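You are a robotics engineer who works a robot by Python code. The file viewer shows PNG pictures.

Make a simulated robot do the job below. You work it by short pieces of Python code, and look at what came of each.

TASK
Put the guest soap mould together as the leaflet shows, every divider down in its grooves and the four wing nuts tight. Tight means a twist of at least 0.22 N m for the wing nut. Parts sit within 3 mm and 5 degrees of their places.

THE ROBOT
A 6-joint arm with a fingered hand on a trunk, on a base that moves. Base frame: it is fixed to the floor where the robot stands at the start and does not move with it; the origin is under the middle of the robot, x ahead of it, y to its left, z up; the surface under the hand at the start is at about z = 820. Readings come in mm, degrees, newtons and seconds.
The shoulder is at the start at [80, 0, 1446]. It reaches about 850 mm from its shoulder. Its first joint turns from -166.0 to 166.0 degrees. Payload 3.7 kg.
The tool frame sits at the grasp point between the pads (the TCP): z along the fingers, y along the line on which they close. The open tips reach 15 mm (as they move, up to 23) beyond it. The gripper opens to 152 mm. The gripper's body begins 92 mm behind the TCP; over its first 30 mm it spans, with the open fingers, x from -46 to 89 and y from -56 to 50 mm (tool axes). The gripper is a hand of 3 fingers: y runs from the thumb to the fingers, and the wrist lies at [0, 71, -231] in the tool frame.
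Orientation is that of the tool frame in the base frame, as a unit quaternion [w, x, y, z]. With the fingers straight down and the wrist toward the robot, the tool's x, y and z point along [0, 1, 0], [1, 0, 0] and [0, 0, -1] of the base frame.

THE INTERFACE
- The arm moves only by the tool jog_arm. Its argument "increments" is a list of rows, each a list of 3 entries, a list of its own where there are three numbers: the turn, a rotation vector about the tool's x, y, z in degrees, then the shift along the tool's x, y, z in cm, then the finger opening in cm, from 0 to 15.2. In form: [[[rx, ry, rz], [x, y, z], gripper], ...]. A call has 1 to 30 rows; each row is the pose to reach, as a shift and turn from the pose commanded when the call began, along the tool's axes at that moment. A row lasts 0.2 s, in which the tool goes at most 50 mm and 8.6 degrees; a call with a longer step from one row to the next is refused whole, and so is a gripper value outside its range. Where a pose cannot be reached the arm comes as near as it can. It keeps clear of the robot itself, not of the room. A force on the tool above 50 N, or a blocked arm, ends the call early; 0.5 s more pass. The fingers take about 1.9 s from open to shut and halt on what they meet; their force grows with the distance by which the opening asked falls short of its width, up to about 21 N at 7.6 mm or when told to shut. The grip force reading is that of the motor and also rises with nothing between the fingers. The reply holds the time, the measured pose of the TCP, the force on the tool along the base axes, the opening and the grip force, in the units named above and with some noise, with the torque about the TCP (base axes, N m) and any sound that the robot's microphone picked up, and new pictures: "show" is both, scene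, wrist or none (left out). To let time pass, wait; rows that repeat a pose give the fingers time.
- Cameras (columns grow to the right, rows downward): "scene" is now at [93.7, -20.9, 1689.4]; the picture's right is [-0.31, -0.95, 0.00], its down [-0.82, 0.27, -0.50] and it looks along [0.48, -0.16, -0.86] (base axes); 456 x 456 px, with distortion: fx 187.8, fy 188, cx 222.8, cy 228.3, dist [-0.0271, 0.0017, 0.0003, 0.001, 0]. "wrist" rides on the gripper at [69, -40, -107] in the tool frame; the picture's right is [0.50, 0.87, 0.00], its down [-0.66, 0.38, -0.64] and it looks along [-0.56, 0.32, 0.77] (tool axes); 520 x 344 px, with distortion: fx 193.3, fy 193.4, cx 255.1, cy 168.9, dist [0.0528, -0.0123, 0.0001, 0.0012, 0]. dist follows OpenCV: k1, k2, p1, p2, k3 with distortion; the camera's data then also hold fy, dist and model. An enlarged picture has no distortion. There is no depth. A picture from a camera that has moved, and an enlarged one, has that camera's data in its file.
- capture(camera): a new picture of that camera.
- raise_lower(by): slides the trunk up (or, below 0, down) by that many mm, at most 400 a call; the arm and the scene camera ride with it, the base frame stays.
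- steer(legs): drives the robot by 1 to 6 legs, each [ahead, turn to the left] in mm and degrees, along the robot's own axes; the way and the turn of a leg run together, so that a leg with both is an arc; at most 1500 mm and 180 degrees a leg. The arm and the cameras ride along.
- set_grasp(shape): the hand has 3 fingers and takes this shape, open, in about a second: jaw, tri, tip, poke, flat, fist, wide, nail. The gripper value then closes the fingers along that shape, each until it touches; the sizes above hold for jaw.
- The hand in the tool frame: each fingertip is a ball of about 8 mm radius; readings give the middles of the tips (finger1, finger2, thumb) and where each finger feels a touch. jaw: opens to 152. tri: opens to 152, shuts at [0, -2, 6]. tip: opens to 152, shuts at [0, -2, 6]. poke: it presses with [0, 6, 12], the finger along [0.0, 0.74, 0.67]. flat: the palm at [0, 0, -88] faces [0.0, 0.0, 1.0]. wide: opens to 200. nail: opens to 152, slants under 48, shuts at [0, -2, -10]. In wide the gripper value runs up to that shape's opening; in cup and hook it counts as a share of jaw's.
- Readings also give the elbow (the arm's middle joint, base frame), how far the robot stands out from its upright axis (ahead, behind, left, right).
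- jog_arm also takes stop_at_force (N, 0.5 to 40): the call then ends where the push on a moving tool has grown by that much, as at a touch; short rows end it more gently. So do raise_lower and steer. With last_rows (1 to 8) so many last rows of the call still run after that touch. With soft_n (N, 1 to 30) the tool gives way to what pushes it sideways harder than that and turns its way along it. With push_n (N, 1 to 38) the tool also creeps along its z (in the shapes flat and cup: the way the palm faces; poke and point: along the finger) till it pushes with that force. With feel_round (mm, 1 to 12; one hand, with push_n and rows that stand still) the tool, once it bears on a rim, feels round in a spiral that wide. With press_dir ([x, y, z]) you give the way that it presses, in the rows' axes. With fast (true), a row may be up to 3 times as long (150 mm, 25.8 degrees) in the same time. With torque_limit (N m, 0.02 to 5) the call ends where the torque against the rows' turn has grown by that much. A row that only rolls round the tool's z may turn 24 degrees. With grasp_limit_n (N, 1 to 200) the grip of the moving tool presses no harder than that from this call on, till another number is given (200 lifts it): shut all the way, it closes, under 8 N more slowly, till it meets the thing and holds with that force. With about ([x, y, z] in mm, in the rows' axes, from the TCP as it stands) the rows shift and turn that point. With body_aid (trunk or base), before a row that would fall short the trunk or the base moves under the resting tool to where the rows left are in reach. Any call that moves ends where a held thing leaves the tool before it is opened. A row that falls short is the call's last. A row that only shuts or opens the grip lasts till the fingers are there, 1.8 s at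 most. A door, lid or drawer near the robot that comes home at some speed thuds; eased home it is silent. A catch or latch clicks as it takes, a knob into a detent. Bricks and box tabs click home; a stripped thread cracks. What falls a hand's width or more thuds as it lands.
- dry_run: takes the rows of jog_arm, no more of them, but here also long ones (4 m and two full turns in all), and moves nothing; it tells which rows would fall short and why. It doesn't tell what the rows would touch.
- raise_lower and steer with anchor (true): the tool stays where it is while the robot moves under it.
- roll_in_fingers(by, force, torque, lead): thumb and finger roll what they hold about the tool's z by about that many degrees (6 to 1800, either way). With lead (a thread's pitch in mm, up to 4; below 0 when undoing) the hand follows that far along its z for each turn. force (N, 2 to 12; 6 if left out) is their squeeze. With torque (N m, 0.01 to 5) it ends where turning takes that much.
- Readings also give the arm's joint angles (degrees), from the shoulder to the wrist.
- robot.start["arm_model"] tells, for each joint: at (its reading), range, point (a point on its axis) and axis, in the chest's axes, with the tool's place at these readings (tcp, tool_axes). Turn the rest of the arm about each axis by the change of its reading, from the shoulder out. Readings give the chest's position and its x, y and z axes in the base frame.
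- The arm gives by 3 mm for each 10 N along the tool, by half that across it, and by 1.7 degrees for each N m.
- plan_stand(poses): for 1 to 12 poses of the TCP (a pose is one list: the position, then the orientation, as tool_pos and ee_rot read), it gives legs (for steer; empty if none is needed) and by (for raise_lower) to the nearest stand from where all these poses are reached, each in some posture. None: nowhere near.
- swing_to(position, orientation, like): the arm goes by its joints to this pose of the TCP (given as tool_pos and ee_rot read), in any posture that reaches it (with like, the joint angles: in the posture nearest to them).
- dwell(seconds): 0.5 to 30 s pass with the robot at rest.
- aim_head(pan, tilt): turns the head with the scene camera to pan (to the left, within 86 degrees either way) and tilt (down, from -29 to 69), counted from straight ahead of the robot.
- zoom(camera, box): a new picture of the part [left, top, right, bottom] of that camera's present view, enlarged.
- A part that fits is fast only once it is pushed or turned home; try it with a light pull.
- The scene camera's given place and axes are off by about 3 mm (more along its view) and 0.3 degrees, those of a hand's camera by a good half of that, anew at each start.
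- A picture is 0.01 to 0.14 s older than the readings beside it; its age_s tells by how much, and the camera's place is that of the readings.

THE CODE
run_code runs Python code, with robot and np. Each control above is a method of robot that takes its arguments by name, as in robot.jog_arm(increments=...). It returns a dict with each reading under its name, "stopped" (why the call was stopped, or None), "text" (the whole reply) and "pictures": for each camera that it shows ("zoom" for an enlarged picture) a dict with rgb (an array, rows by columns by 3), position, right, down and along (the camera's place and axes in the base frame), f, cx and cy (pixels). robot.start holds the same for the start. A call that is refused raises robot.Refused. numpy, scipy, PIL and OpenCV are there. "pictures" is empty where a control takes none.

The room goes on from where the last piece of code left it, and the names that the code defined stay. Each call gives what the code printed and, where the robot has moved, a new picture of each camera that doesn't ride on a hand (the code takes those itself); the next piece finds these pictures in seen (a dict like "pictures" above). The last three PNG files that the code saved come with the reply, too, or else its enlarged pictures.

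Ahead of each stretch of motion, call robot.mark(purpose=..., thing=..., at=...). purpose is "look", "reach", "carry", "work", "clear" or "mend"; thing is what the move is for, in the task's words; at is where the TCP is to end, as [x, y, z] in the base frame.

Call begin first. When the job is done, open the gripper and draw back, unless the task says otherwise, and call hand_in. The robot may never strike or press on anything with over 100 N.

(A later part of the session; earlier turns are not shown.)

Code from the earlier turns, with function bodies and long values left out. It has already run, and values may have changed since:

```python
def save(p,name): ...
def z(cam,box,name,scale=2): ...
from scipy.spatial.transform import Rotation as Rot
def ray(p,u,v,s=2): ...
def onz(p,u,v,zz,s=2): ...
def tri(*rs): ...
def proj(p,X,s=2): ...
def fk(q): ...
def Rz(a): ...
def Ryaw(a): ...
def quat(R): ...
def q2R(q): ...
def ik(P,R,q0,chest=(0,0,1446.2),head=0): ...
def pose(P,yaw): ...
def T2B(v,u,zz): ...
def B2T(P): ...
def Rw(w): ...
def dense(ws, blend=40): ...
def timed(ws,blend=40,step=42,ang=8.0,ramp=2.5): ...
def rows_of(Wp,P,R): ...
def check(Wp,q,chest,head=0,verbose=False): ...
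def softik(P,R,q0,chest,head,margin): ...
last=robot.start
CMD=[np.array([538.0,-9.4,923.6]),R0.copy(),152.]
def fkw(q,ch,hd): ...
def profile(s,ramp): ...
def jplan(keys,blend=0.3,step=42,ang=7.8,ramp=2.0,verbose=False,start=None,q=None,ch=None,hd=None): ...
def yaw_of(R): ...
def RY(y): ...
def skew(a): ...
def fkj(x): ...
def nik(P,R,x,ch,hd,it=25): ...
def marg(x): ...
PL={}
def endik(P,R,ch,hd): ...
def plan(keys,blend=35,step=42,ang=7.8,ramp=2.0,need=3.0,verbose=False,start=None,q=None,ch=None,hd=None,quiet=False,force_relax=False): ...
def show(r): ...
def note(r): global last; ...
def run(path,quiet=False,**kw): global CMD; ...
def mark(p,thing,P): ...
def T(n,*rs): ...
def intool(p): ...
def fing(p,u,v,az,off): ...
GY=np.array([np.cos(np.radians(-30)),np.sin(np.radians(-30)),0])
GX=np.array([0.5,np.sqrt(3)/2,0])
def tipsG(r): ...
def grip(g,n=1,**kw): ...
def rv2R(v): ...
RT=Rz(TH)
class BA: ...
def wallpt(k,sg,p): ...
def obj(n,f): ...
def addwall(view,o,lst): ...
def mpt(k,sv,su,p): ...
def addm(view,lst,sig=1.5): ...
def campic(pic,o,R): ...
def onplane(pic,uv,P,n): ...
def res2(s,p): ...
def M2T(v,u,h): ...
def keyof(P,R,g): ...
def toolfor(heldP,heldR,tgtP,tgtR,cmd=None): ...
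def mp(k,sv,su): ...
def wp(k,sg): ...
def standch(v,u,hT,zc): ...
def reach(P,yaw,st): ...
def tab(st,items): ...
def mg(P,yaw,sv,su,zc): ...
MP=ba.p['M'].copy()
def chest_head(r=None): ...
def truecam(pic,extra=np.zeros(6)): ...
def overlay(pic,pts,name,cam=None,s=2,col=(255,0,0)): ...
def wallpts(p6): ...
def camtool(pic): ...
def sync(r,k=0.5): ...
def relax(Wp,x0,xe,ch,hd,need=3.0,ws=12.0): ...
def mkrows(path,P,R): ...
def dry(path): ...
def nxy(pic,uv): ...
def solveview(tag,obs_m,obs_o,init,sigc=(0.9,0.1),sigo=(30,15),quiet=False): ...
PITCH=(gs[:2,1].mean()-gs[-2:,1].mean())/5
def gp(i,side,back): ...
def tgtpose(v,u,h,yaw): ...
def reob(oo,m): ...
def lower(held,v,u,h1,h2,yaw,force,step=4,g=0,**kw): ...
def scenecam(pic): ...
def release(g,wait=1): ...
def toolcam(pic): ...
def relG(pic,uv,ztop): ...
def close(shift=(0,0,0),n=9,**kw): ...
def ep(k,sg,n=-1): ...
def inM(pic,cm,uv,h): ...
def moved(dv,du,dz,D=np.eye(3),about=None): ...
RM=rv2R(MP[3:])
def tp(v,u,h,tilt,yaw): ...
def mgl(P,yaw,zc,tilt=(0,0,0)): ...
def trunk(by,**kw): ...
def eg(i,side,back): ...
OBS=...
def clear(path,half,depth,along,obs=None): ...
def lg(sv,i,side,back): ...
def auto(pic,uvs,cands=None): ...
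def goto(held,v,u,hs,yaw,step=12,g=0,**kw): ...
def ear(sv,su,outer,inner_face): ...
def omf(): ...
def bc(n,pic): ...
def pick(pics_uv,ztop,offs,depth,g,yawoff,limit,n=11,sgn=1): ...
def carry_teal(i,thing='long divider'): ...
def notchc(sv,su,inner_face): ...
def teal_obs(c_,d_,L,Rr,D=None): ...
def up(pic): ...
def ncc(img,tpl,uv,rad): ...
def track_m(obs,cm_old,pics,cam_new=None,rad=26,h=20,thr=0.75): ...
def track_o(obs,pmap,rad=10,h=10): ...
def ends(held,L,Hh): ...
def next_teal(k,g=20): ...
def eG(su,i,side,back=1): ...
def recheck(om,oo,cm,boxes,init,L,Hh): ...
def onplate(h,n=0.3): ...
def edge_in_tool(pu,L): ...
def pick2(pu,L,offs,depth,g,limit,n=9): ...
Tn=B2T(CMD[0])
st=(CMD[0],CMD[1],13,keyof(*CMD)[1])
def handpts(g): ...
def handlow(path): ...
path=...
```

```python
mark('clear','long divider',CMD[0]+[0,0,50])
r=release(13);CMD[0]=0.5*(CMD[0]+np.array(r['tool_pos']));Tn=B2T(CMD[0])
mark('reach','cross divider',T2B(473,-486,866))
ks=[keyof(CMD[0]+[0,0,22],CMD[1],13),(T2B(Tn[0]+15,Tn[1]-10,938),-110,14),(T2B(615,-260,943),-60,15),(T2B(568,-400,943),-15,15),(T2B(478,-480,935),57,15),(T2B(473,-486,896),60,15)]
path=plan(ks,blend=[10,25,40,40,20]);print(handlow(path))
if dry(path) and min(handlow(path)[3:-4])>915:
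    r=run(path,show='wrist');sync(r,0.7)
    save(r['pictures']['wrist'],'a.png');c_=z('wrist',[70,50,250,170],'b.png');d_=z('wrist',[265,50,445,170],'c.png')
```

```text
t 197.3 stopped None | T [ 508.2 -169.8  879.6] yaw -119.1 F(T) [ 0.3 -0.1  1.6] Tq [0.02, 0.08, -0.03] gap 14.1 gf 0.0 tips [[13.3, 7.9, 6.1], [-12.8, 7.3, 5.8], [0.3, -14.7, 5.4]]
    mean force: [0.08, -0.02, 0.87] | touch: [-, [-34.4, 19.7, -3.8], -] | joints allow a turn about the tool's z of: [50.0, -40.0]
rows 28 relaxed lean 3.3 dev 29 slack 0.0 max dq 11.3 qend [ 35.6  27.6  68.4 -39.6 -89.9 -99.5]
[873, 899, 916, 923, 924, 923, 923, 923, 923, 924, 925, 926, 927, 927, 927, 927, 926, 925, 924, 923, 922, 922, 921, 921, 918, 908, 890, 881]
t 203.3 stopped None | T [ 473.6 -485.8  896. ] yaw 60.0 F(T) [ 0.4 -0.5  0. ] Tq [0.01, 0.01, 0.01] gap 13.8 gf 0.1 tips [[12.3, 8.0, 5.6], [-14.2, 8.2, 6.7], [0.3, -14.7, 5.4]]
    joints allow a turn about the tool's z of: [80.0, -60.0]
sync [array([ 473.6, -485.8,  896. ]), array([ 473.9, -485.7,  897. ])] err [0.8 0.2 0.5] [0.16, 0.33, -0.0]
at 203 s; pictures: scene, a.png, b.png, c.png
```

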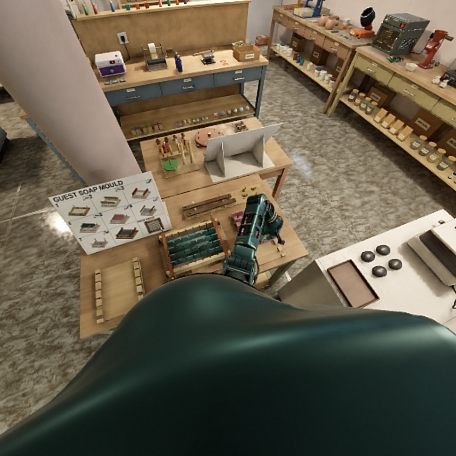

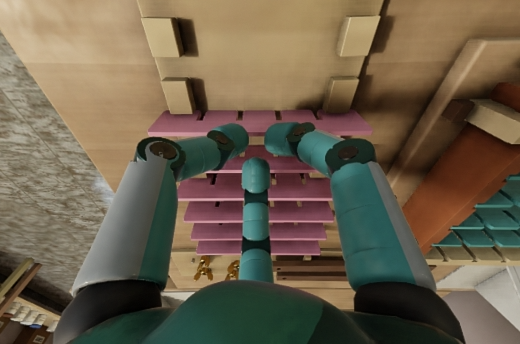

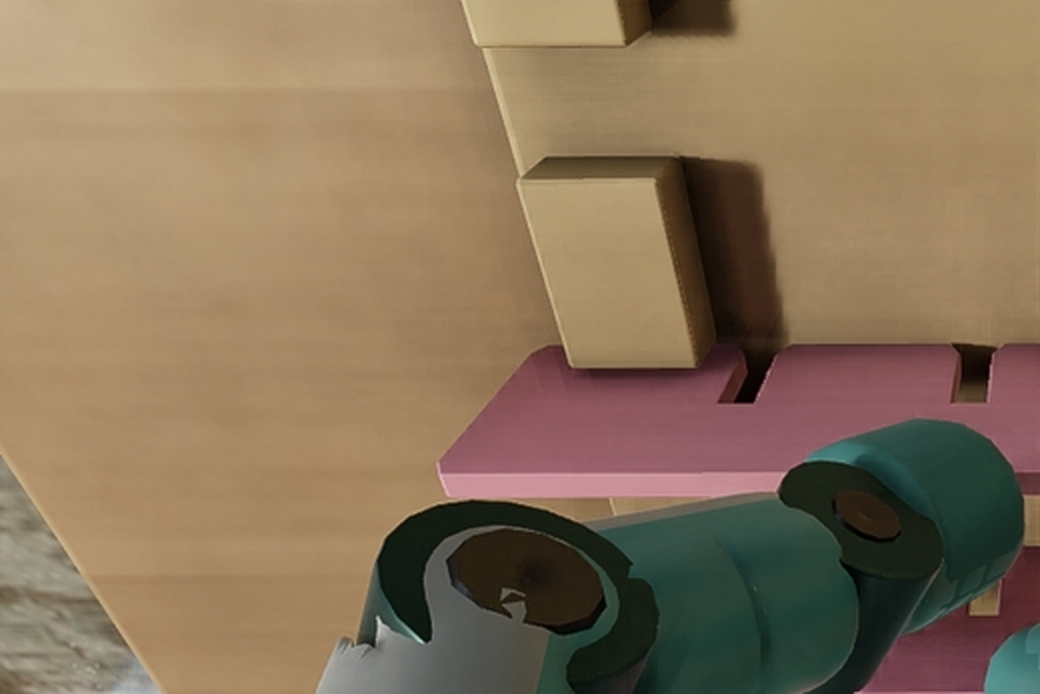

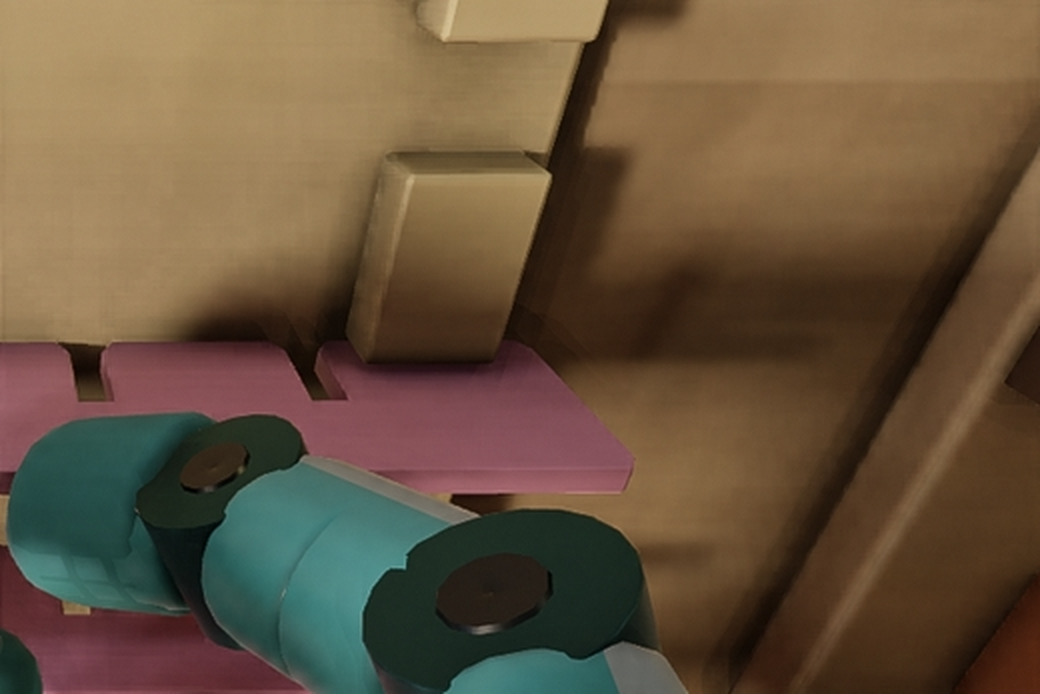

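```python
pu=[(c_,(440,474)),(d_,(631,469))]
print(edge_in_tool(pu,171))
X=[relG(p,uv,869.3) for p,uv in pu];print(np.linalg.norm(X[0][1]-X[1][1]),X[0][1],X[1][1],X[0][2])
# outline on the plate's near face
m,dy=edge_in_tool(pu,171)
def face(pic,uv):
    o,d=ray(truecam(pic),*uv);n=np.cross(X[0][1]-X[1][1],[0,0,1]);t=((X[0][1]-o)@n)/(d@n);p=o+t*d;c=(X[0][1]+X[1][1])/2;return (p-c).round(1)
for pic,uv in ((c_,(438,462)),(c_,(533,353)),(c_,(553,346)),(c_,(718,403)),(c_,(755,403)),(c_,(951,403)),(c_,(988,403)),(c_,(789,345)),(c_,(949,345)),(d_,(634,459)),(d_,(531,348)),(d_,(512,342)),(d_,(347,400)),(d_,(312,400)),(d_,(113,401)),(d_,(78,401)),(d_,(270,342))): print(uv,face(pic,uv))
print(relG(c_,(448,497),869.3)[1]-X[0][1],relG(d_,(622,492),869.3)[1]-X[1][1])
```

```text
(array([ 3.4,  3.8, 27.8]), np.float64(0.3058389508097849))
170.83544589759262 [ 470.2 -567.7  869.3] [ 469.4 -396.8  869.3] [ 473.9 -485.7  897. ]
(438, 462) [  0.4 -87.1  -3.3]
(533, 353) [  0.4 -87.  -38.6]
(553, 346) [  0.4 -84.7 -41.3]
(718, 403) [  0.3 -53.6 -20.7]
(755, 403) [  0.2 -48.2 -20.6]
(951, 403) [  0.1 -19.6 -20.4]
(988, 403) [  0.1 -14.2 -20.3]
(789, 345) [  0.2 -47.  -41.4]
(949, 345) [  0.1 -21.4 -41.1]
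(634, 459) [-0.4 87.1 -2.7]
(531, 348) [ -0.4  87.4 -38.8]
(512, 342) [ -0.4  85.3 -41.2]
(347, 400) [ -0.3  53.6 -20.7]
(312, 400) [ -0.2  48.5 -20.7]
(113, 401) [ -0.1  19.6 -20.6]
(78, 401) [ -0.1  14.5 -20.7]
(270, 342) [ -0.2  46.9 -41.5]
[ 3.5 -0.1  0. ] [3.4 0.1 0. ]
at 203 s; pictures: none, as the robot has not moved
```

```python
PD={'Lt':85.45,'Lf':87.2,'Lb':85.1,'H':41.3,'sd':20.6,'sw':2.6,'T':3.5}
def leanR(yaw,lean): return RY(yaw)@rv2R(-np.array(GX)*lean)
def pick3(pu,L,offs,depth,g,lean,n=10):
    m,dy=edge_in_tool(pu,L);E=CMD[0]+CMD[1]@(m[0]*GX+m[1]*GY+[0,0,m[2]])
    y=keyof(CMD[0],CMD[1],0)[1]+dy;R=leanR(y,lean);gy=RY(y)@GY
    goal=E+gy*offs+[0,0,6-depth];print('edge',m,'dyaw %.2f'%dy,'goal',B2T(goal))
    path=plan([keyof(goal+[0,0,min(19,CMD[0][2]-goal[2]-4)],R,g),keyof(goal,R,g)],blend=4,step=10,ang=3,ramp=1.5)
    r=run(path,stop_at_force=4)
    if r['stopped']: return r
    return close((0,0,0),n=n,grasp_limit_n=200)
print(np.degrees(Rot.from_matrix(RY(61).T@RY(60)).as_rotvec()), RT.T@leanR(60,4)[:,2])
r=pick3(pu,170.9,2.3,8,15,4)
save(r['pictures']['wrist'],'a.png');c_=z('wrist',[70,70,250,190],'b.png');d_=z('wrist',[265,70,445,190],'c.png')
```

```text
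[0. 0. 1.] [ 0.1  0.  -1. ]
edge [ 3.4  3.8 27.8] dyaw 0.31 goal [ 467.3 -482.4  866.6]
rows 5 exact lean 4.0 dev 0 slack 22.3 max dq 3.1 qend [ 37.   23.7  69.1 -37.1 -83.9 -96.7]
t 205.1 stopped None | T [ 467.4 -483.   866.9] yaw 60.4 F(T) [ 0.  -0.3  0.4] Tq [-0.01, -0.0, 0.0] gap 13.8 gf 0.1 tips [[12.3, 8.0, 5.6], [-14.2, 8.2, 6.7], [0.3, -14.7, 5.4]]
    joints allow a turn about the tool's z of: [90.0, -60.0]
t 207.5 stopped None | T [ 467.3 -482.9  867. ] yaw 60.4 F(T) [-0.5  0.2  0.3] Tq [0.02, 0.02, -0.02] gap 2.2 gf 21.4 tips [[6.6, 2.6, 5.2], [-10.3, 6.0, 5.9], [0.6, -6.3, 4.8]]
    mean force: [-0.02, 0.02, 0.01] | touch: [-, [-6.0, 2.8, 5.6], [-0.8, -2.0, 4.9]] | joints allow a turn about the tool's z of: [90.0, -60.0]
[[5.55166604983954, 4.415767664977295, 5.2], [0.04615242270663167, -11.92006165897972, 5.9], [-5.155960043841963, 3.6696152422706625, 4.8]]
at 208 s; pictures: scene, a.png, b.png, c.png
```

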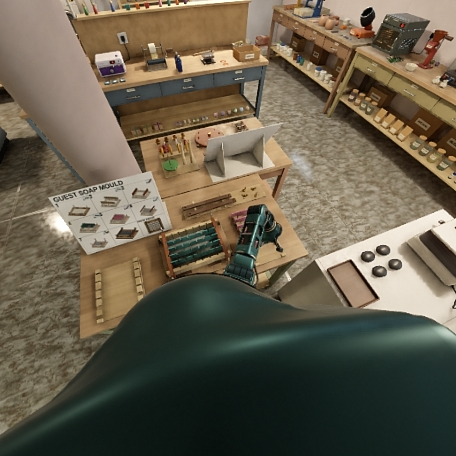

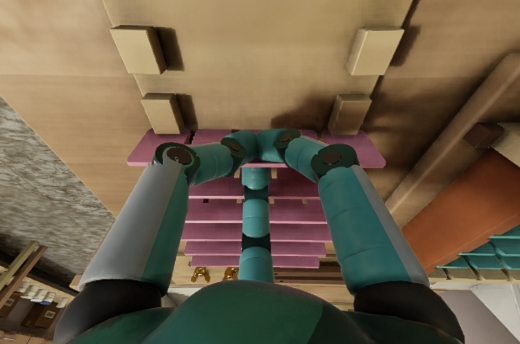

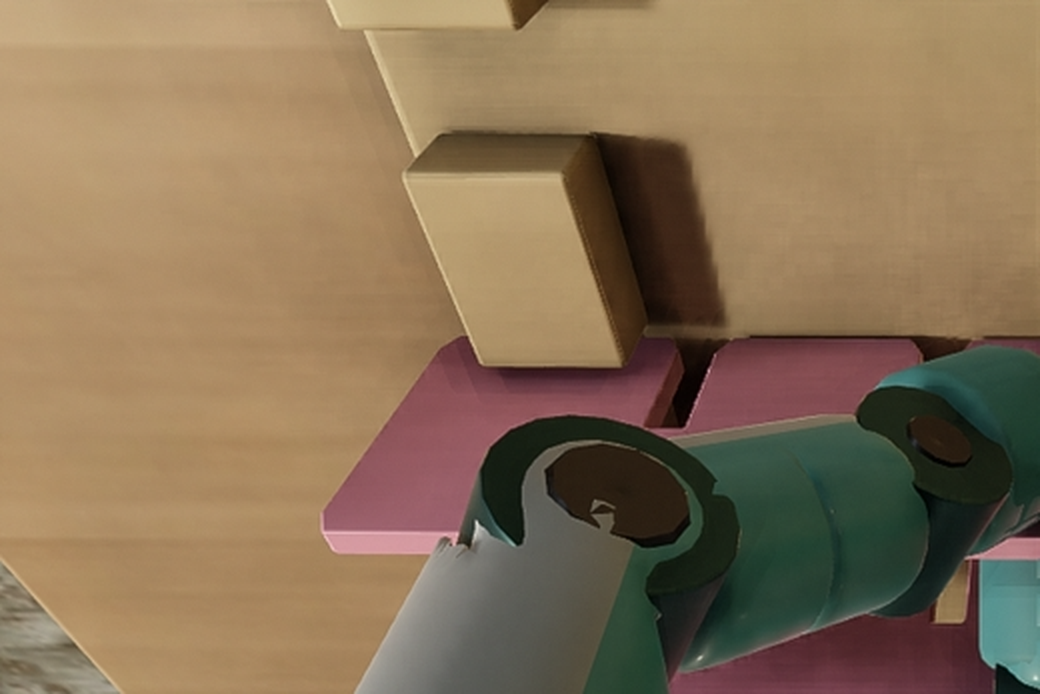

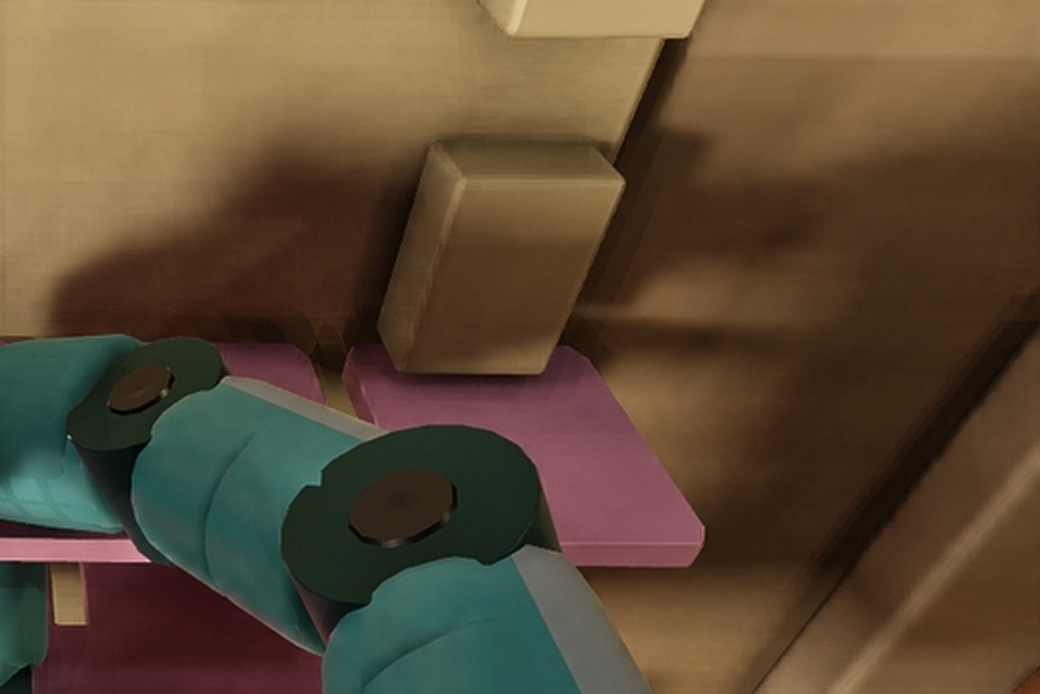

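```python
def carry_pink(i,go=True):
    if 'wrist' in last.get('pictures',{}): sync(last,0.4)
    Tn=B2T(CMD[0]);k0=keyof(CMD[0],CMD[1],0);tg=M2T(0.3,i*PITCH+0.45-4,92)
    mark('carry','cross divider',T2B(tg[0],tg[1],894))
    Rm=leanR(150.2,4);Ra=leanR(k0[1]+6,4)
    ke=lambda P,y:(P,y,0,tuple(np.degrees(Rot.from_matrix(leanR(y,4)@RY(y).T).as_rotvec())[:2]))
    dv=np.array([tg[0]-Tn[0],tg[1]-Tn[1],0]);dv/=np.linalg.norm(dv)
    path=plan([(T2B(Tn[0],Tn[1],905),k0[1],0,k0[3]),(T2B(Tn[0],Tn[1],958),k0[1],0,k0[3]),ke(T2B(tg[0],tg[1],955),150.2),ke(T2B(*tg),150.2)],blend=[5,32,14],step=34,ang=7,ramp=2.5)
    cl=clear(path,88,41,GX,[o for o in OBS if o[0][1]>-400]);print(cl)
    if go and dry(path):
        r=run(path,show='wrist');sync(r);print(tipsG(r).round(1).tolist());return r
    return path
path=carry_pink(2.5,False)
for p,R,g in path: print(B2T(p),round(yaw_of(R)))
```

```text
sync [array([ 467.3, -482.9,  867. ]), array([ 468.7, -484.1,  867.6])] err [ 0.7 -1.1  0.7] [-0.29, -0.2, 0.05]
rows 19 exact lean 4.1 dev 0 slack 13.3 max dq 6.7 qend [ -15.    11.   102.2  -22.9  -82.4 -139. ]
[99, 99, 99, 99, 99, 31, 31, 31, 31, 31, 31, 30, 30, 30, 29, 29, 28, 11, 4]
[ 467.6 -482.9  873.3] 60
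[ 467.6 -482.9  892.7] 60
[ 467.6 -482.9  924.9] 60
[ 469.9 -472.2  953.3] 63
[ 476.3 -443.2  957.7] 69
[ 482.8 -414.1  957.5] 76
[ 489.2 -385.   957.3] 83
[ 495.6 -355.9  957. ] 89
[ 502.  -326.8  956.8] 96
[ 508.5 -297.7  956.6] 103
[ 514.9 -268.6  956.4] 109
[ 521.3 -239.5  956.2] 116
[ 527.8 -210.4  955.9] 122
[ 534.2 -181.4  955.7] 129
[ 540.6 -152.3  955.5] 136
[ 547.  -123.2  955.3] 142
[553.5 -94.1 953.5] 149
[554.8 -88.3 936.4] 150
[554.8 -88.3 930. ] 150
at 208 s; pictures: none, as the robot has not moved
```

```python
r=run(path,show='wrist');sync(r);print(tipsG(r).round(1).tolist())
BXP=[[70,30,245,180],[267,30,442,180]]
save(r['pictures']['wrist'],'a.png');c_=z('wrist',BXP[0],'b.png');d_=z('wrist',BXP[1],'c.png')
```

```text
t 211.6 stopped None | T [553.7 -87.9 928.3] yaw 150.1 F(T) [-0.   0.4  0.3] Tq [-0.03, 0.01, 0.01] gap 2.2 gf 21.0 tips [[6.6, 2.6, 5.2], [-10.3, 6.0, 5.9], [0.6, -6.3, 4.8]]
    touch: [-, [-5.5, 3.5, 5.9], -] | joints allow a turn about the tool's z of: [60.0, -30.0]
sync [array([553.7, -87.9, 928.3]), array([554.2, -87.2, 929.8])] err [-0.8  0.7 -0.9] [0.2, 0.08, -0.11]
[[5.6, 4.4, 5.2], [0.0, -11.9, 5.9], [-5.2, 3.7, 4.8]]
at 212 s; pictures: scene, a.png, b.png, c.png
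```

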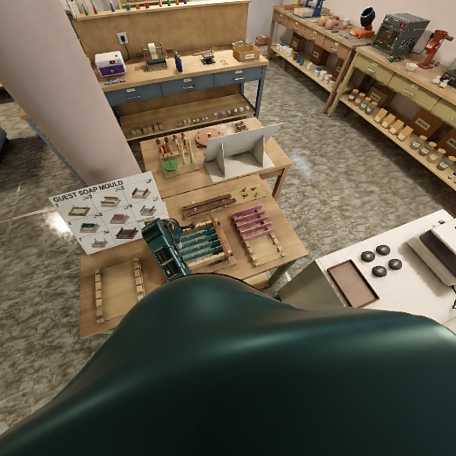

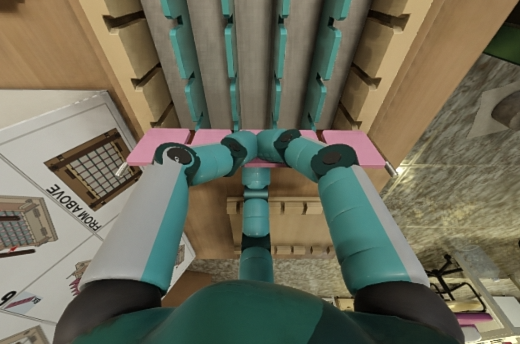

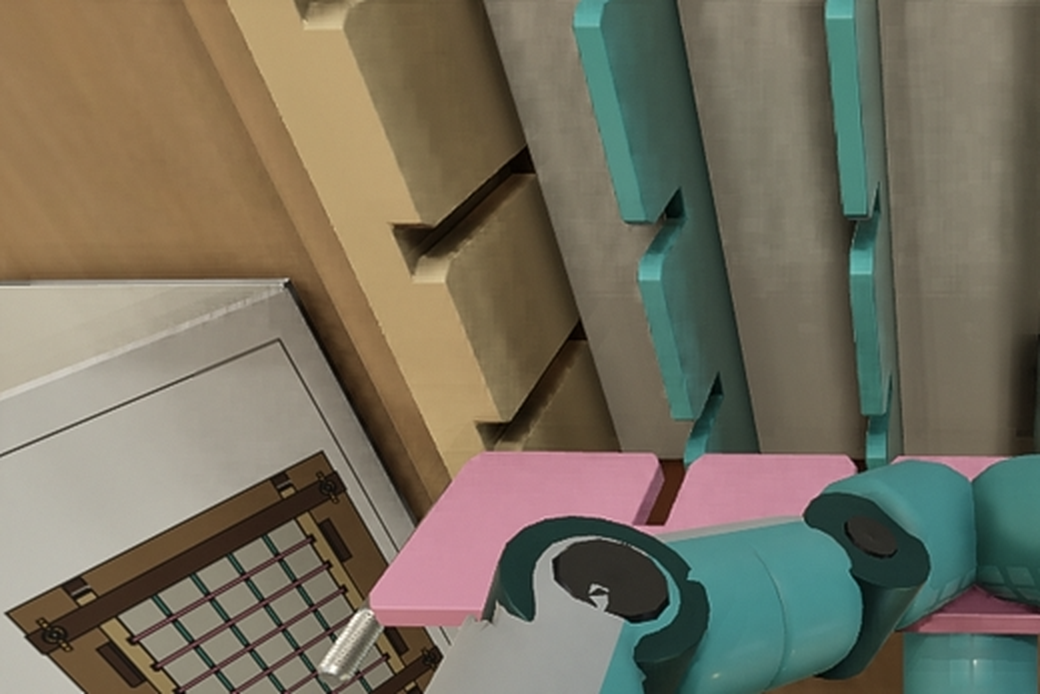

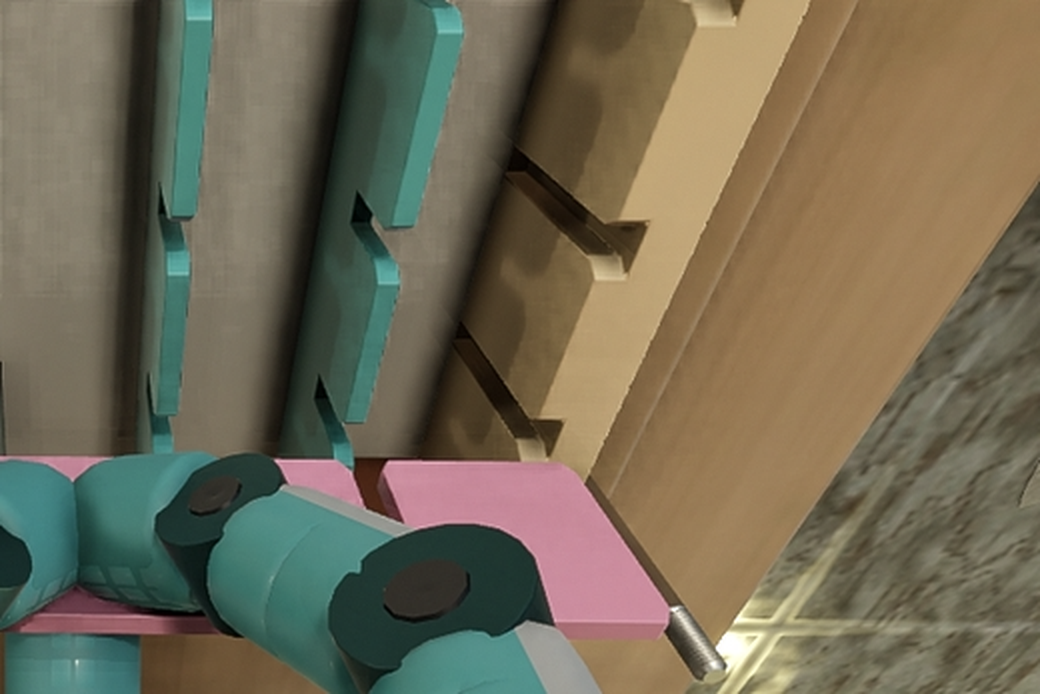

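```python
def pink_obs(c_,d_,L,Rr):
    D=PD;x=D['T']/2;out=[]
    for pic,sg,k in ((c_,1,L),(d_,-1,Rr)):
        M={'t':(x,sg*D['Lt'],0),'tn':(-x,sg*D['Lt'],0),'b':(x,sg*D['Lb'],-D['H']),'mo':(x,sg*(50.94+4.3),-D['H']),'mi':(x,sg*(50.94-4.3),-D['H'])}
        for n,uv in k.items():
            if n in M: out.append((pic,M[n],uv))
            elif n[0]=='e': out.append((pic,(x,sg*D['Lf'],0),uv,(0,0,1)))
    return out
om=[(c_,lg(1,1.5,-1,1),(389,224)),(c_,lg(1,1.5,1,1),(414,283)),(c_,lg(1,2.5,-1,1),(474,422)),(c_,lg(1,.5,1,1),(305,30)),
    (d_,lg(-1,1.5,-1,1),(650,221)),(d_,lg(-1,1.5,1,1),(624,280)),(d_,lg(-1,2.5,-1,1),(562,420)),(d_,lg(-1,.5,1,1),(735,26))]
KL={'t':(371,611),'tn':(380,626),'e2':(368,598),'e1':(466,463),'b':(487,453),'mo':(655,453),'mi':(703,455)}
KR={'t':(667,623),'tn':(659,638),'e2':(669,610),'e1':(571,470),'b':(556,463),'mo':(385,462),'mi':(343,461)}
oo=pink_obs(c_,d_,KL,KR)
held,cm=solveview('p1',om,oo,[0,85,92,0,0,-90],sigc=(1.2,0.12));ends(held,87.2,41.3)
# where the long dividers' slots and tops are
for pic,uv in ((c_,(624,222)),(c_,(651,222)),(c_,(637,280)),(c_,(660,280)),(c_,(845,216)),(c_,(869,216)),(c_,(850,274)),(c_,(872,274)),(d_,(171,218)),(d_,(195,218)),(d_,(166,275)),(d_,(189,275)),(d_,(385,227)),(d_,(412,227)),(d_,(376,285)),(d_,(398,285))): print(uv,inM(pic,cm,uv,45.5).round(1))
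```

```text
p1 cam [-0.68, -1.02, -0.17, -0.0, -0.03, 0.02] 
  obj in mould [0.21, 85.84, 94.36] tilt [0.46, 0.36, -0.62] sd [0.4, 0.18, 0.22, 0.26, 0.29, 0.22] rms 0.96 bad [(21, [-3.8, 0.0])]
bottom ends [array([87.1, 85.2, 52.5]), array([-87.2,  87.1,  53.6])]
(624, 222) [52.9 47.  45.5]
(651, 222) [48.8 47.  45.5]
(637, 280) [53.2 56.  45.5]
(660, 280) [49.5 56.  45.5]
(845, 216) [19.  46.2 45.5]
(869, 216) [15.4 46.2 45.5]
(850, 274) [19.1 55.1 45.5]
(872, 274) [15.6 55.1 45.5]
(171, 218) [-15.2  46.5  45.5]
(195, 218) [-18.8  46.6  45.5]
(166, 275) [-15.   55.3  45.5]
(189, 275) [-18.7  55.3  45.5]
(385, 227) [-48.2  47.9  45.5]
(412, 227) [-52.3  47.9  45.5]
(376, 285) [-48.9  57.   45.5]
(398, 285) [-52.4  57.   45.5]
at 212 s; pictures: none, as the robot has not moved
```

```python
r=lower(held,0.25,85.3,90,58,-90,5,step=4)
save(r['pictures']['wrist'],'a.png');c_=z('wrist',[60,50,255,200],'b.png');d_=z('wrist',[257,50,452,200],'c.png')
```

```text
rows 11 exact lean 3.9 dev 0 slack 30.1 max dq 1.0 qend [ -15.2    9.5   96.1  -23.7  -74.9 -136.3]
t 214.2 stopped None | T [554.3 -88.5 892.2] yaw 150.7 F(T) [-1.1  1.8  0.6] Tq [0.05, -0.01, 0.01] gap 2.2 gf 21.2 tips [[6.6, 2.6, 5.2], [-10.3, 6.0, 5.9], [0.6, -6.3, 4.8]]
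    touch: [-, [-6.1, 2.7, 6.3], -] | joints allow a turn about the tool's z of: [70.0, -30.0]
asked to sink 36.3, sank 36.1
at 214 s; pictures: scene, a.png, b.png, c.png
```

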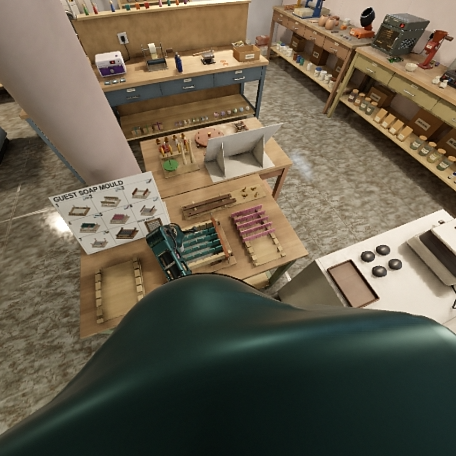

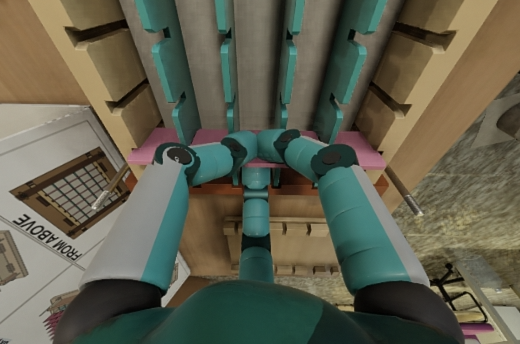

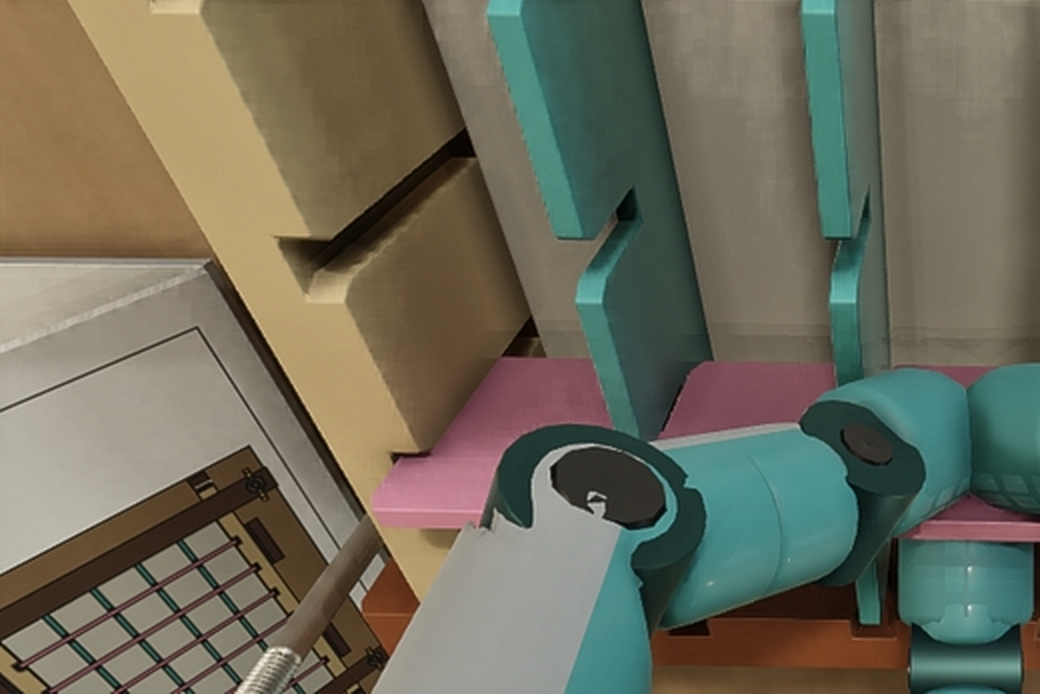

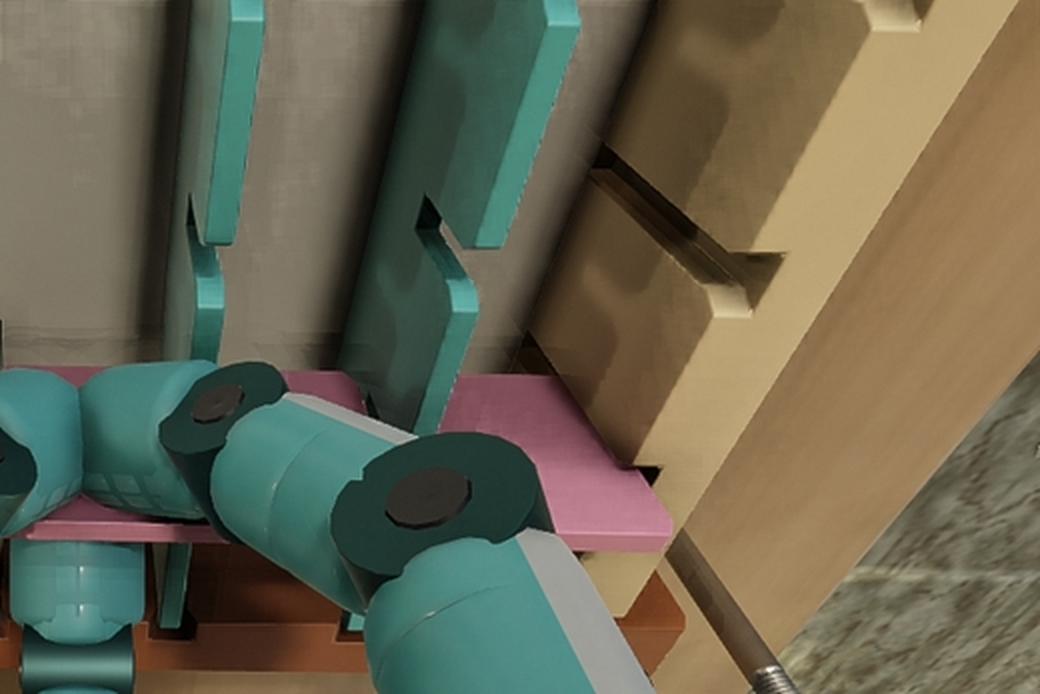

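```python
def letgo_pink():
    mark('clear','cross divider',CMD[0]+[0,0,14])
    P,R=CMD[0].copy(),CMD[1].copy();PL['slack']=0;PL['yaw']=keyof(P,R,0)[1]
    r=run([(P+[0,0,dz],R,g) for dz,g in ((1.5,8),(5,11),(10,15),(14,15))],show='wrist');return r
r=letgo_pink()
save(r['pictures']['wrist'],'a.png');c_=z('wrist',[60,50,255,200],'b.png');d_=z('wrist',[257,50,452,200],'c.png')
```

```text
t 215.5 stopped None | T [555.2 -90.2 906.8] yaw 150.7 F(T) [ 0.7 -0.1  0. ] Tq [0.01, 0.01, -0.01] gap 15.0 gf 0.0 tips [[13.6, 7.4, 5.7], [-13.3, 8.1, 6.8], [-0.6, -15.9, 6.0]]
    joints allow a turn about the tool's z of: [70.0, -30.0]
at 215 s; pictures: scene, a.png, b.png, c.png
```

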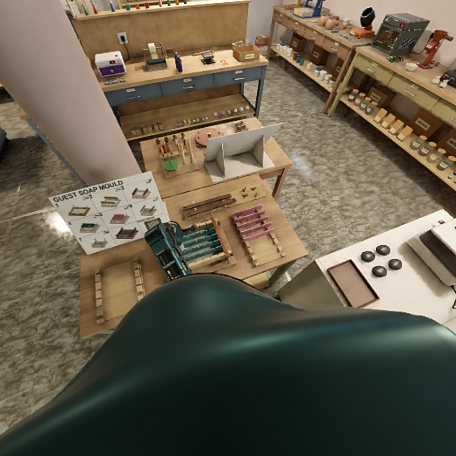

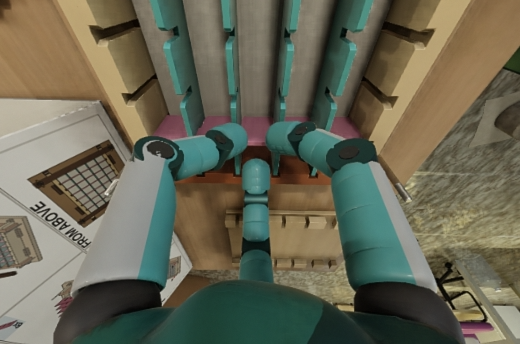

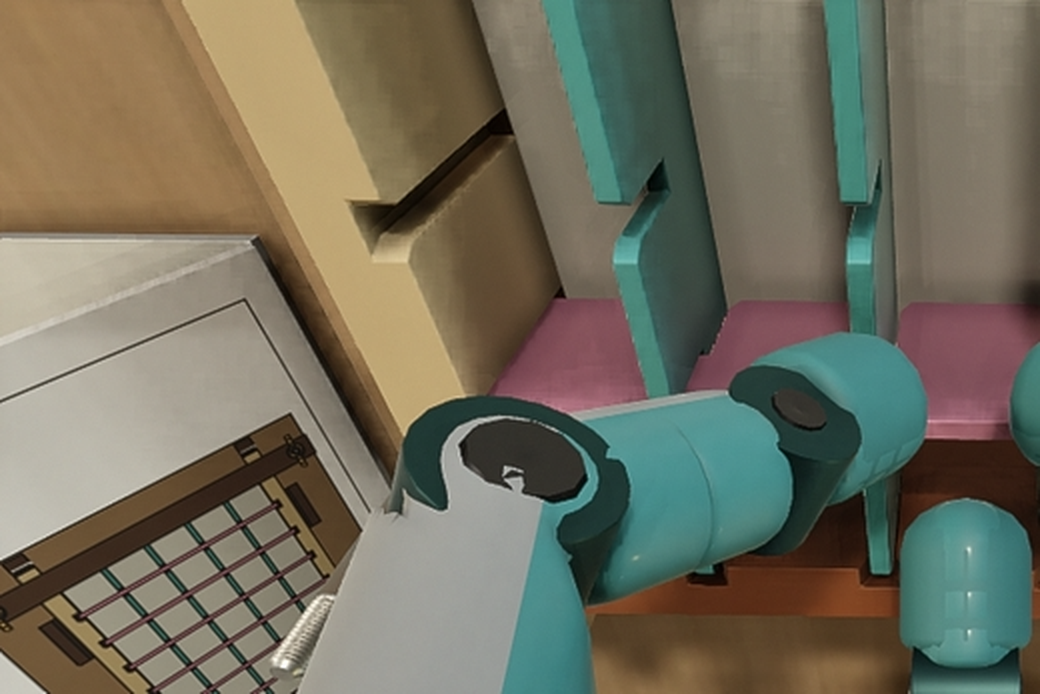

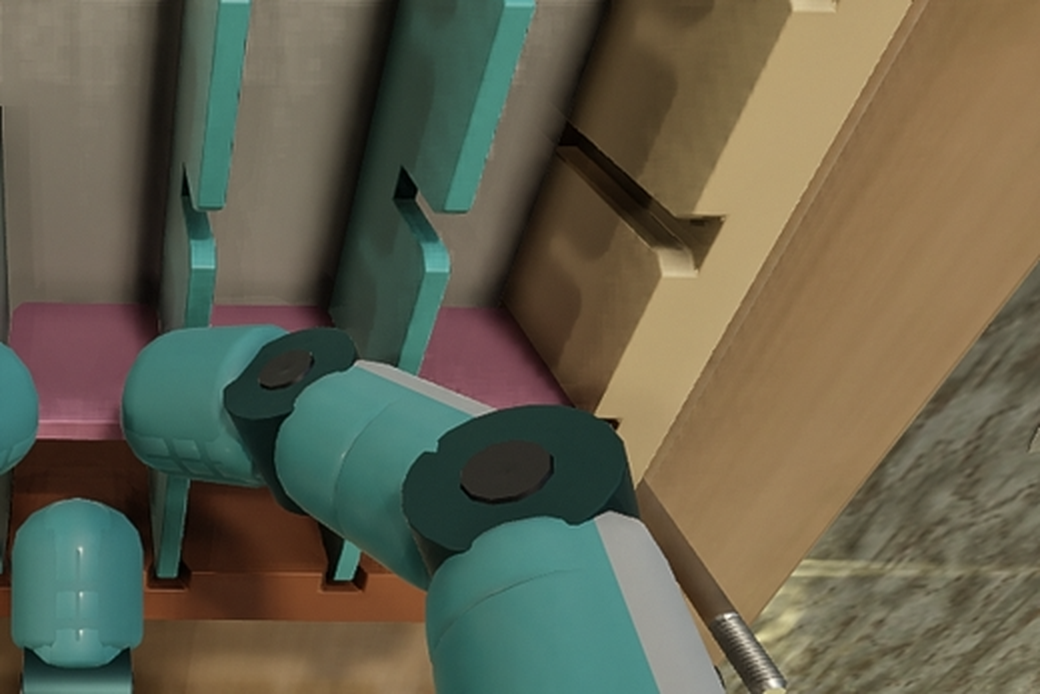

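```python
def fixcam(obs): return solveview('cam',obs,[],[0,0,0,0,0,0],sigc=(1.2,0.12),quiet=True)[1]
def onu(pic,cm,uv,u):
    o,d=ray(campic(pic,*cm),*uv);o=RM.T@(o-MP[:3]);d=RM.T@d;return (o+d*(u-o[1])/d[1]).round(1)
cm=fixcam([(c_,lg(1,1.5,-1,1),(346,200)),(c_,lg(1,1.5,1,1),(372,262)),(d_,lg(-1,1.5,-1,1),(727,215)),(d_,lg(-1,1.5,1,1),(697,275)),(d_,lg(-1,2.5,-1,1),(620,419)),(d_,lg(-1,.5,1,1),(836,12))])
for pic,uv in ((c_,(590,298)),(c_,(970,304)),(d_,(470,308)),(c_,(970,424))): print(uv,onu(pic,cm,uv,83.6),inM(pic,cm,uv,3.1).round(1),inM(pic,cm,uv,45).round(1))
```

```text
(590, 298) [77.1 83.6  5.5] [78.2 84.9  3.1] [59.  62.2 45. ]
(970, 304) [ 1.2 83.6  5.9] [ 1.2 85.1  3.1] [ 1.4 62.3 45. ]
(470, 308) [-76.1  83.6   5.4] [-77.3  84.9   3.1] [-57.4  62.1  45. ]
(970, 424) [ 1.1 83.6 46.3] [  0.8 114.8   3.1] [ 1.1 84.6 45. ]
at 215 s; pictures: none, as the robot has not moved
```

```python
def ke(P,y,g,lean=4): return (P,y,g,tuple(np.degrees(Rot.from_matrix(leanR(y,lean)@RY(y).T).as_rotvec())[:2]))
HB=[[70,50,250,170],[265,50,445,170]]
def next_pink(k,go=True):
    v=467.4+38.2*k;Tn=B2T(CMD[0]);y=keyof(*CMD)[1]
    mark('reach','cross divider',T2B(v,-482.4,867))
    path=plan([ke(T2B(Tn[0],Tn[1]-14,926),y-3,15),ke(T2B(v,-482.4,926),60.3,15),ke(T2B(v,-482.4,898),60.3,15)],blend=[14,22]);print(handlow(path))
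    if go and dry(path):
        r=run(path,show='wrist');sync(r,0.7);return r
r=next_pink(1)
save(r['pictures']['wrist'],'a.png');c_=z('wrist',HB[0],'b.png');d_=z('wrist',HB[1],'c.png')
```

```text
rows 15 exact lean 4.0 dev 0 slack 19.3 max dq 7.3 qend [ 34.1  29.8  65.8 -37.4 -87.9 -96.1]
[899, 910, 910, 910, 910, 910, 910, 910, 910, 910, 910, 910, 910, 892, 882]
t 218.9 stopped None | T [ 503.2 -482.8  899.9] yaw 60.4 F(T) [-0.4  0.7  0. ] Tq [-0.02, -0.02, 0.0] gap 14.6 gf 0.2 tips [[13.6, 7.4, 5.7], [-13.9, 7.9, 6.9], [-0.6, -15.9, 6.0]]
    joints allow a turn about the tool's z of: [70.0, -70.0]
sync [array([ 503.2, -482.8,  899.9]), array([ 505.3, -481.7,  899.8])] err [-1.4  0.1  1.8] [-0.32, -0.08, 0.11]
at 219 s; pictures: scene, a.png, b.png, c.png
```

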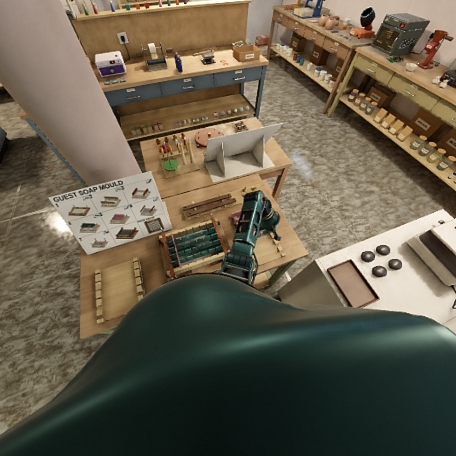

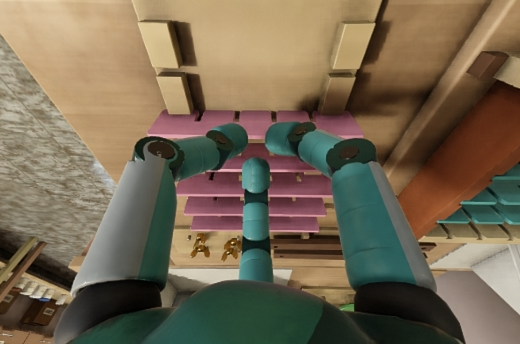

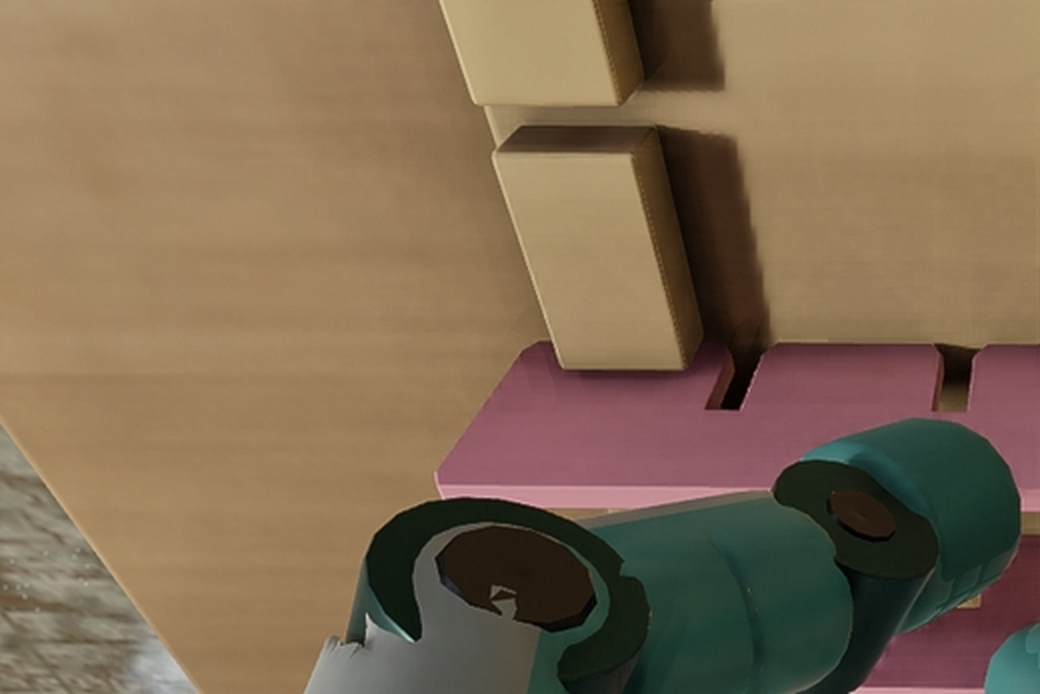

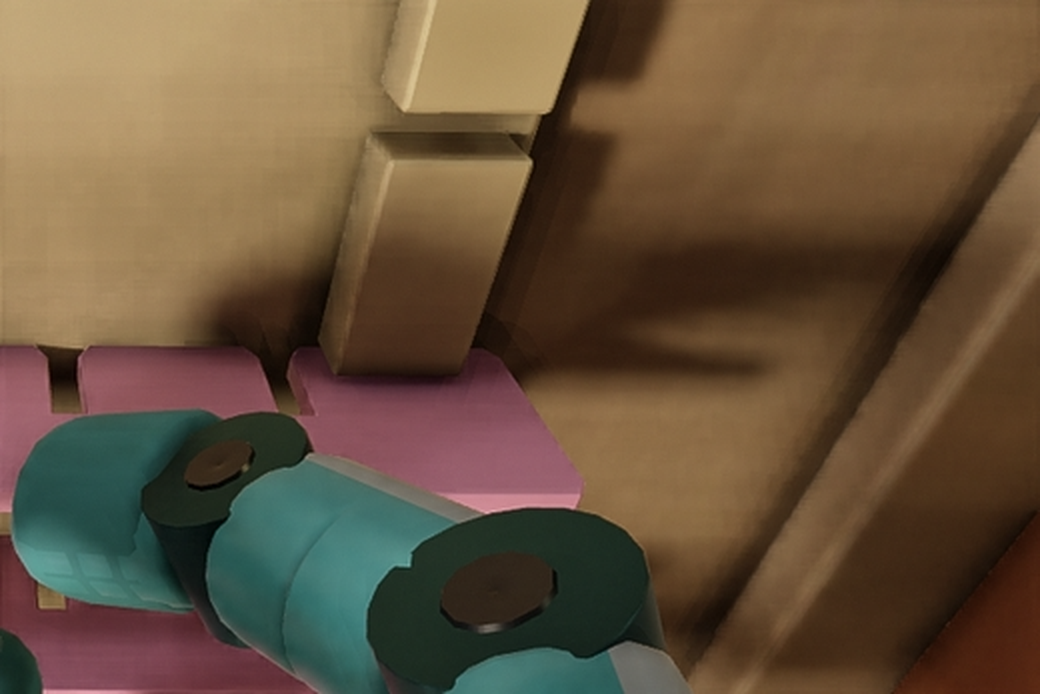

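```python
r=pick3([(c_,(437,485)),(d_,(581,494))],170.9,2.3,8,15,4,n=9)
save(r['pictures']['wrist'],'a.png')
```

```text
edge [ 0.3 -0.8 31.1] dyaw -0.41 goal [ 505.4 -482.1  866.3]
rows 5 exact lean 4.1 dev 0 slack 24.4 max dq 2.5 qend [ 34.1  30.6  57.5 -37.8 -82.2 -91.3]
t 220.7 stopped None | T [ 505.5 -483.2  865.2] yaw 59.9 F(T) [ 0.1 -0.2  0.3] Tq [-0.02, -0.03, 0.02] gap 14.6 gf 0.1 tips [[13.6, 7.4, 5.7], [-13.9, 7.9, 6.9], [-0.6, -15.9, 6.0]]
    joints allow a turn about the tool's z of: [40.0, -70.0]
t 222.9 stopped None | T [ 505.  -483.   865.3] yaw 59.9 F(T) [-1.2  1.3 -0.3] Tq [0.04, 0.04, 0.03] gap 2.1 gf 20.9 tips [[5.6, 3.8, 5.1], [-9.9, 5.6, 6.2], [0.5, -6.5, 4.5]]
    mean force: [-0.34, 0.06, 0.23] | touch: [-, [-5.5, 2.8, 6.0], [-0.9, -1.3, 4.6]] | joints allow a turn about the tool's z of: [40.0, -70.0]
[[6.0908965343808665, 2.9497422611928568, 5.1], [-0.10025773880714439, -11.373651497465943, 6.2], [-5.379165124598851, 3.6830127018922187, 4.5]]
at 223 s; pictures: scene, a.png
```

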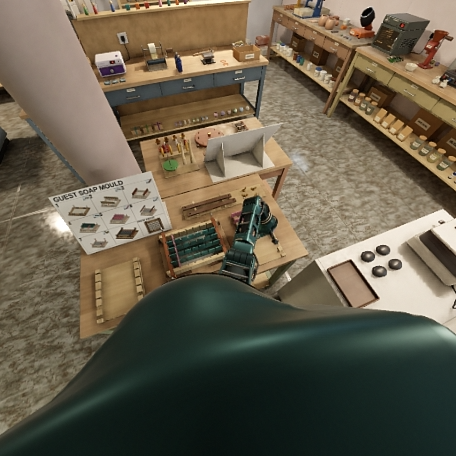

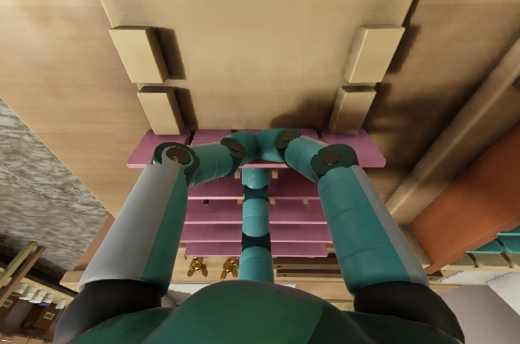

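```python
r=carry_pink(1.5)
c_=z('wrist',BXP[0],'b.png');d_=z('wrist',BXP[1],'c.png')
```

```text
sync [array([ 505. , -483. ,  865.3]), array([ 507.2, -483.1,  865.2])] err [ 0.7 -0.9 -1. ] [-0.19, -0.11, -0.08]
rows 19 exact lean 4.1 dev 0 slack 14.4 max dq 7.5 qend [  -9.4   10.2  103.7  -19.9  -81.1 -144.1]
[99, 99, 99, 99, 99, 99, 31, 31, 31, 31, 31, 30, 30, 30, 29, 29, 28, 11, 4]
t 227.2 stopped None | T [ 556.2 -122.3  929.8] yaw 150.2 F(T) [ 0.1 -0.9 -0.1] Tq [0.03, 0.02, 0.01] gap 1.9 gf 21.0 tips [[6.4, 2.9, 5.0], [-9.9, 5.6, 6.2], [0.2, -6.2, 4.4]]
    touch: [-, [-6.4, 3.3, 6.5], -] | joints allow a turn about the tool's z of: [60.0, -20.0]
sync [array([ 556.2, -122.3,  929.8]), array([ 557. , -120.9,  930.6])] err [1.7 0.6 0.2] [0.06, -0.06, 0.01]
[[5.7, 4.1, 5.0], [-0.1, -11.4, 6.2], [-5.3, 3.3, 4.4]]
at 227 s; pictures: scene, b.png, c.png
```

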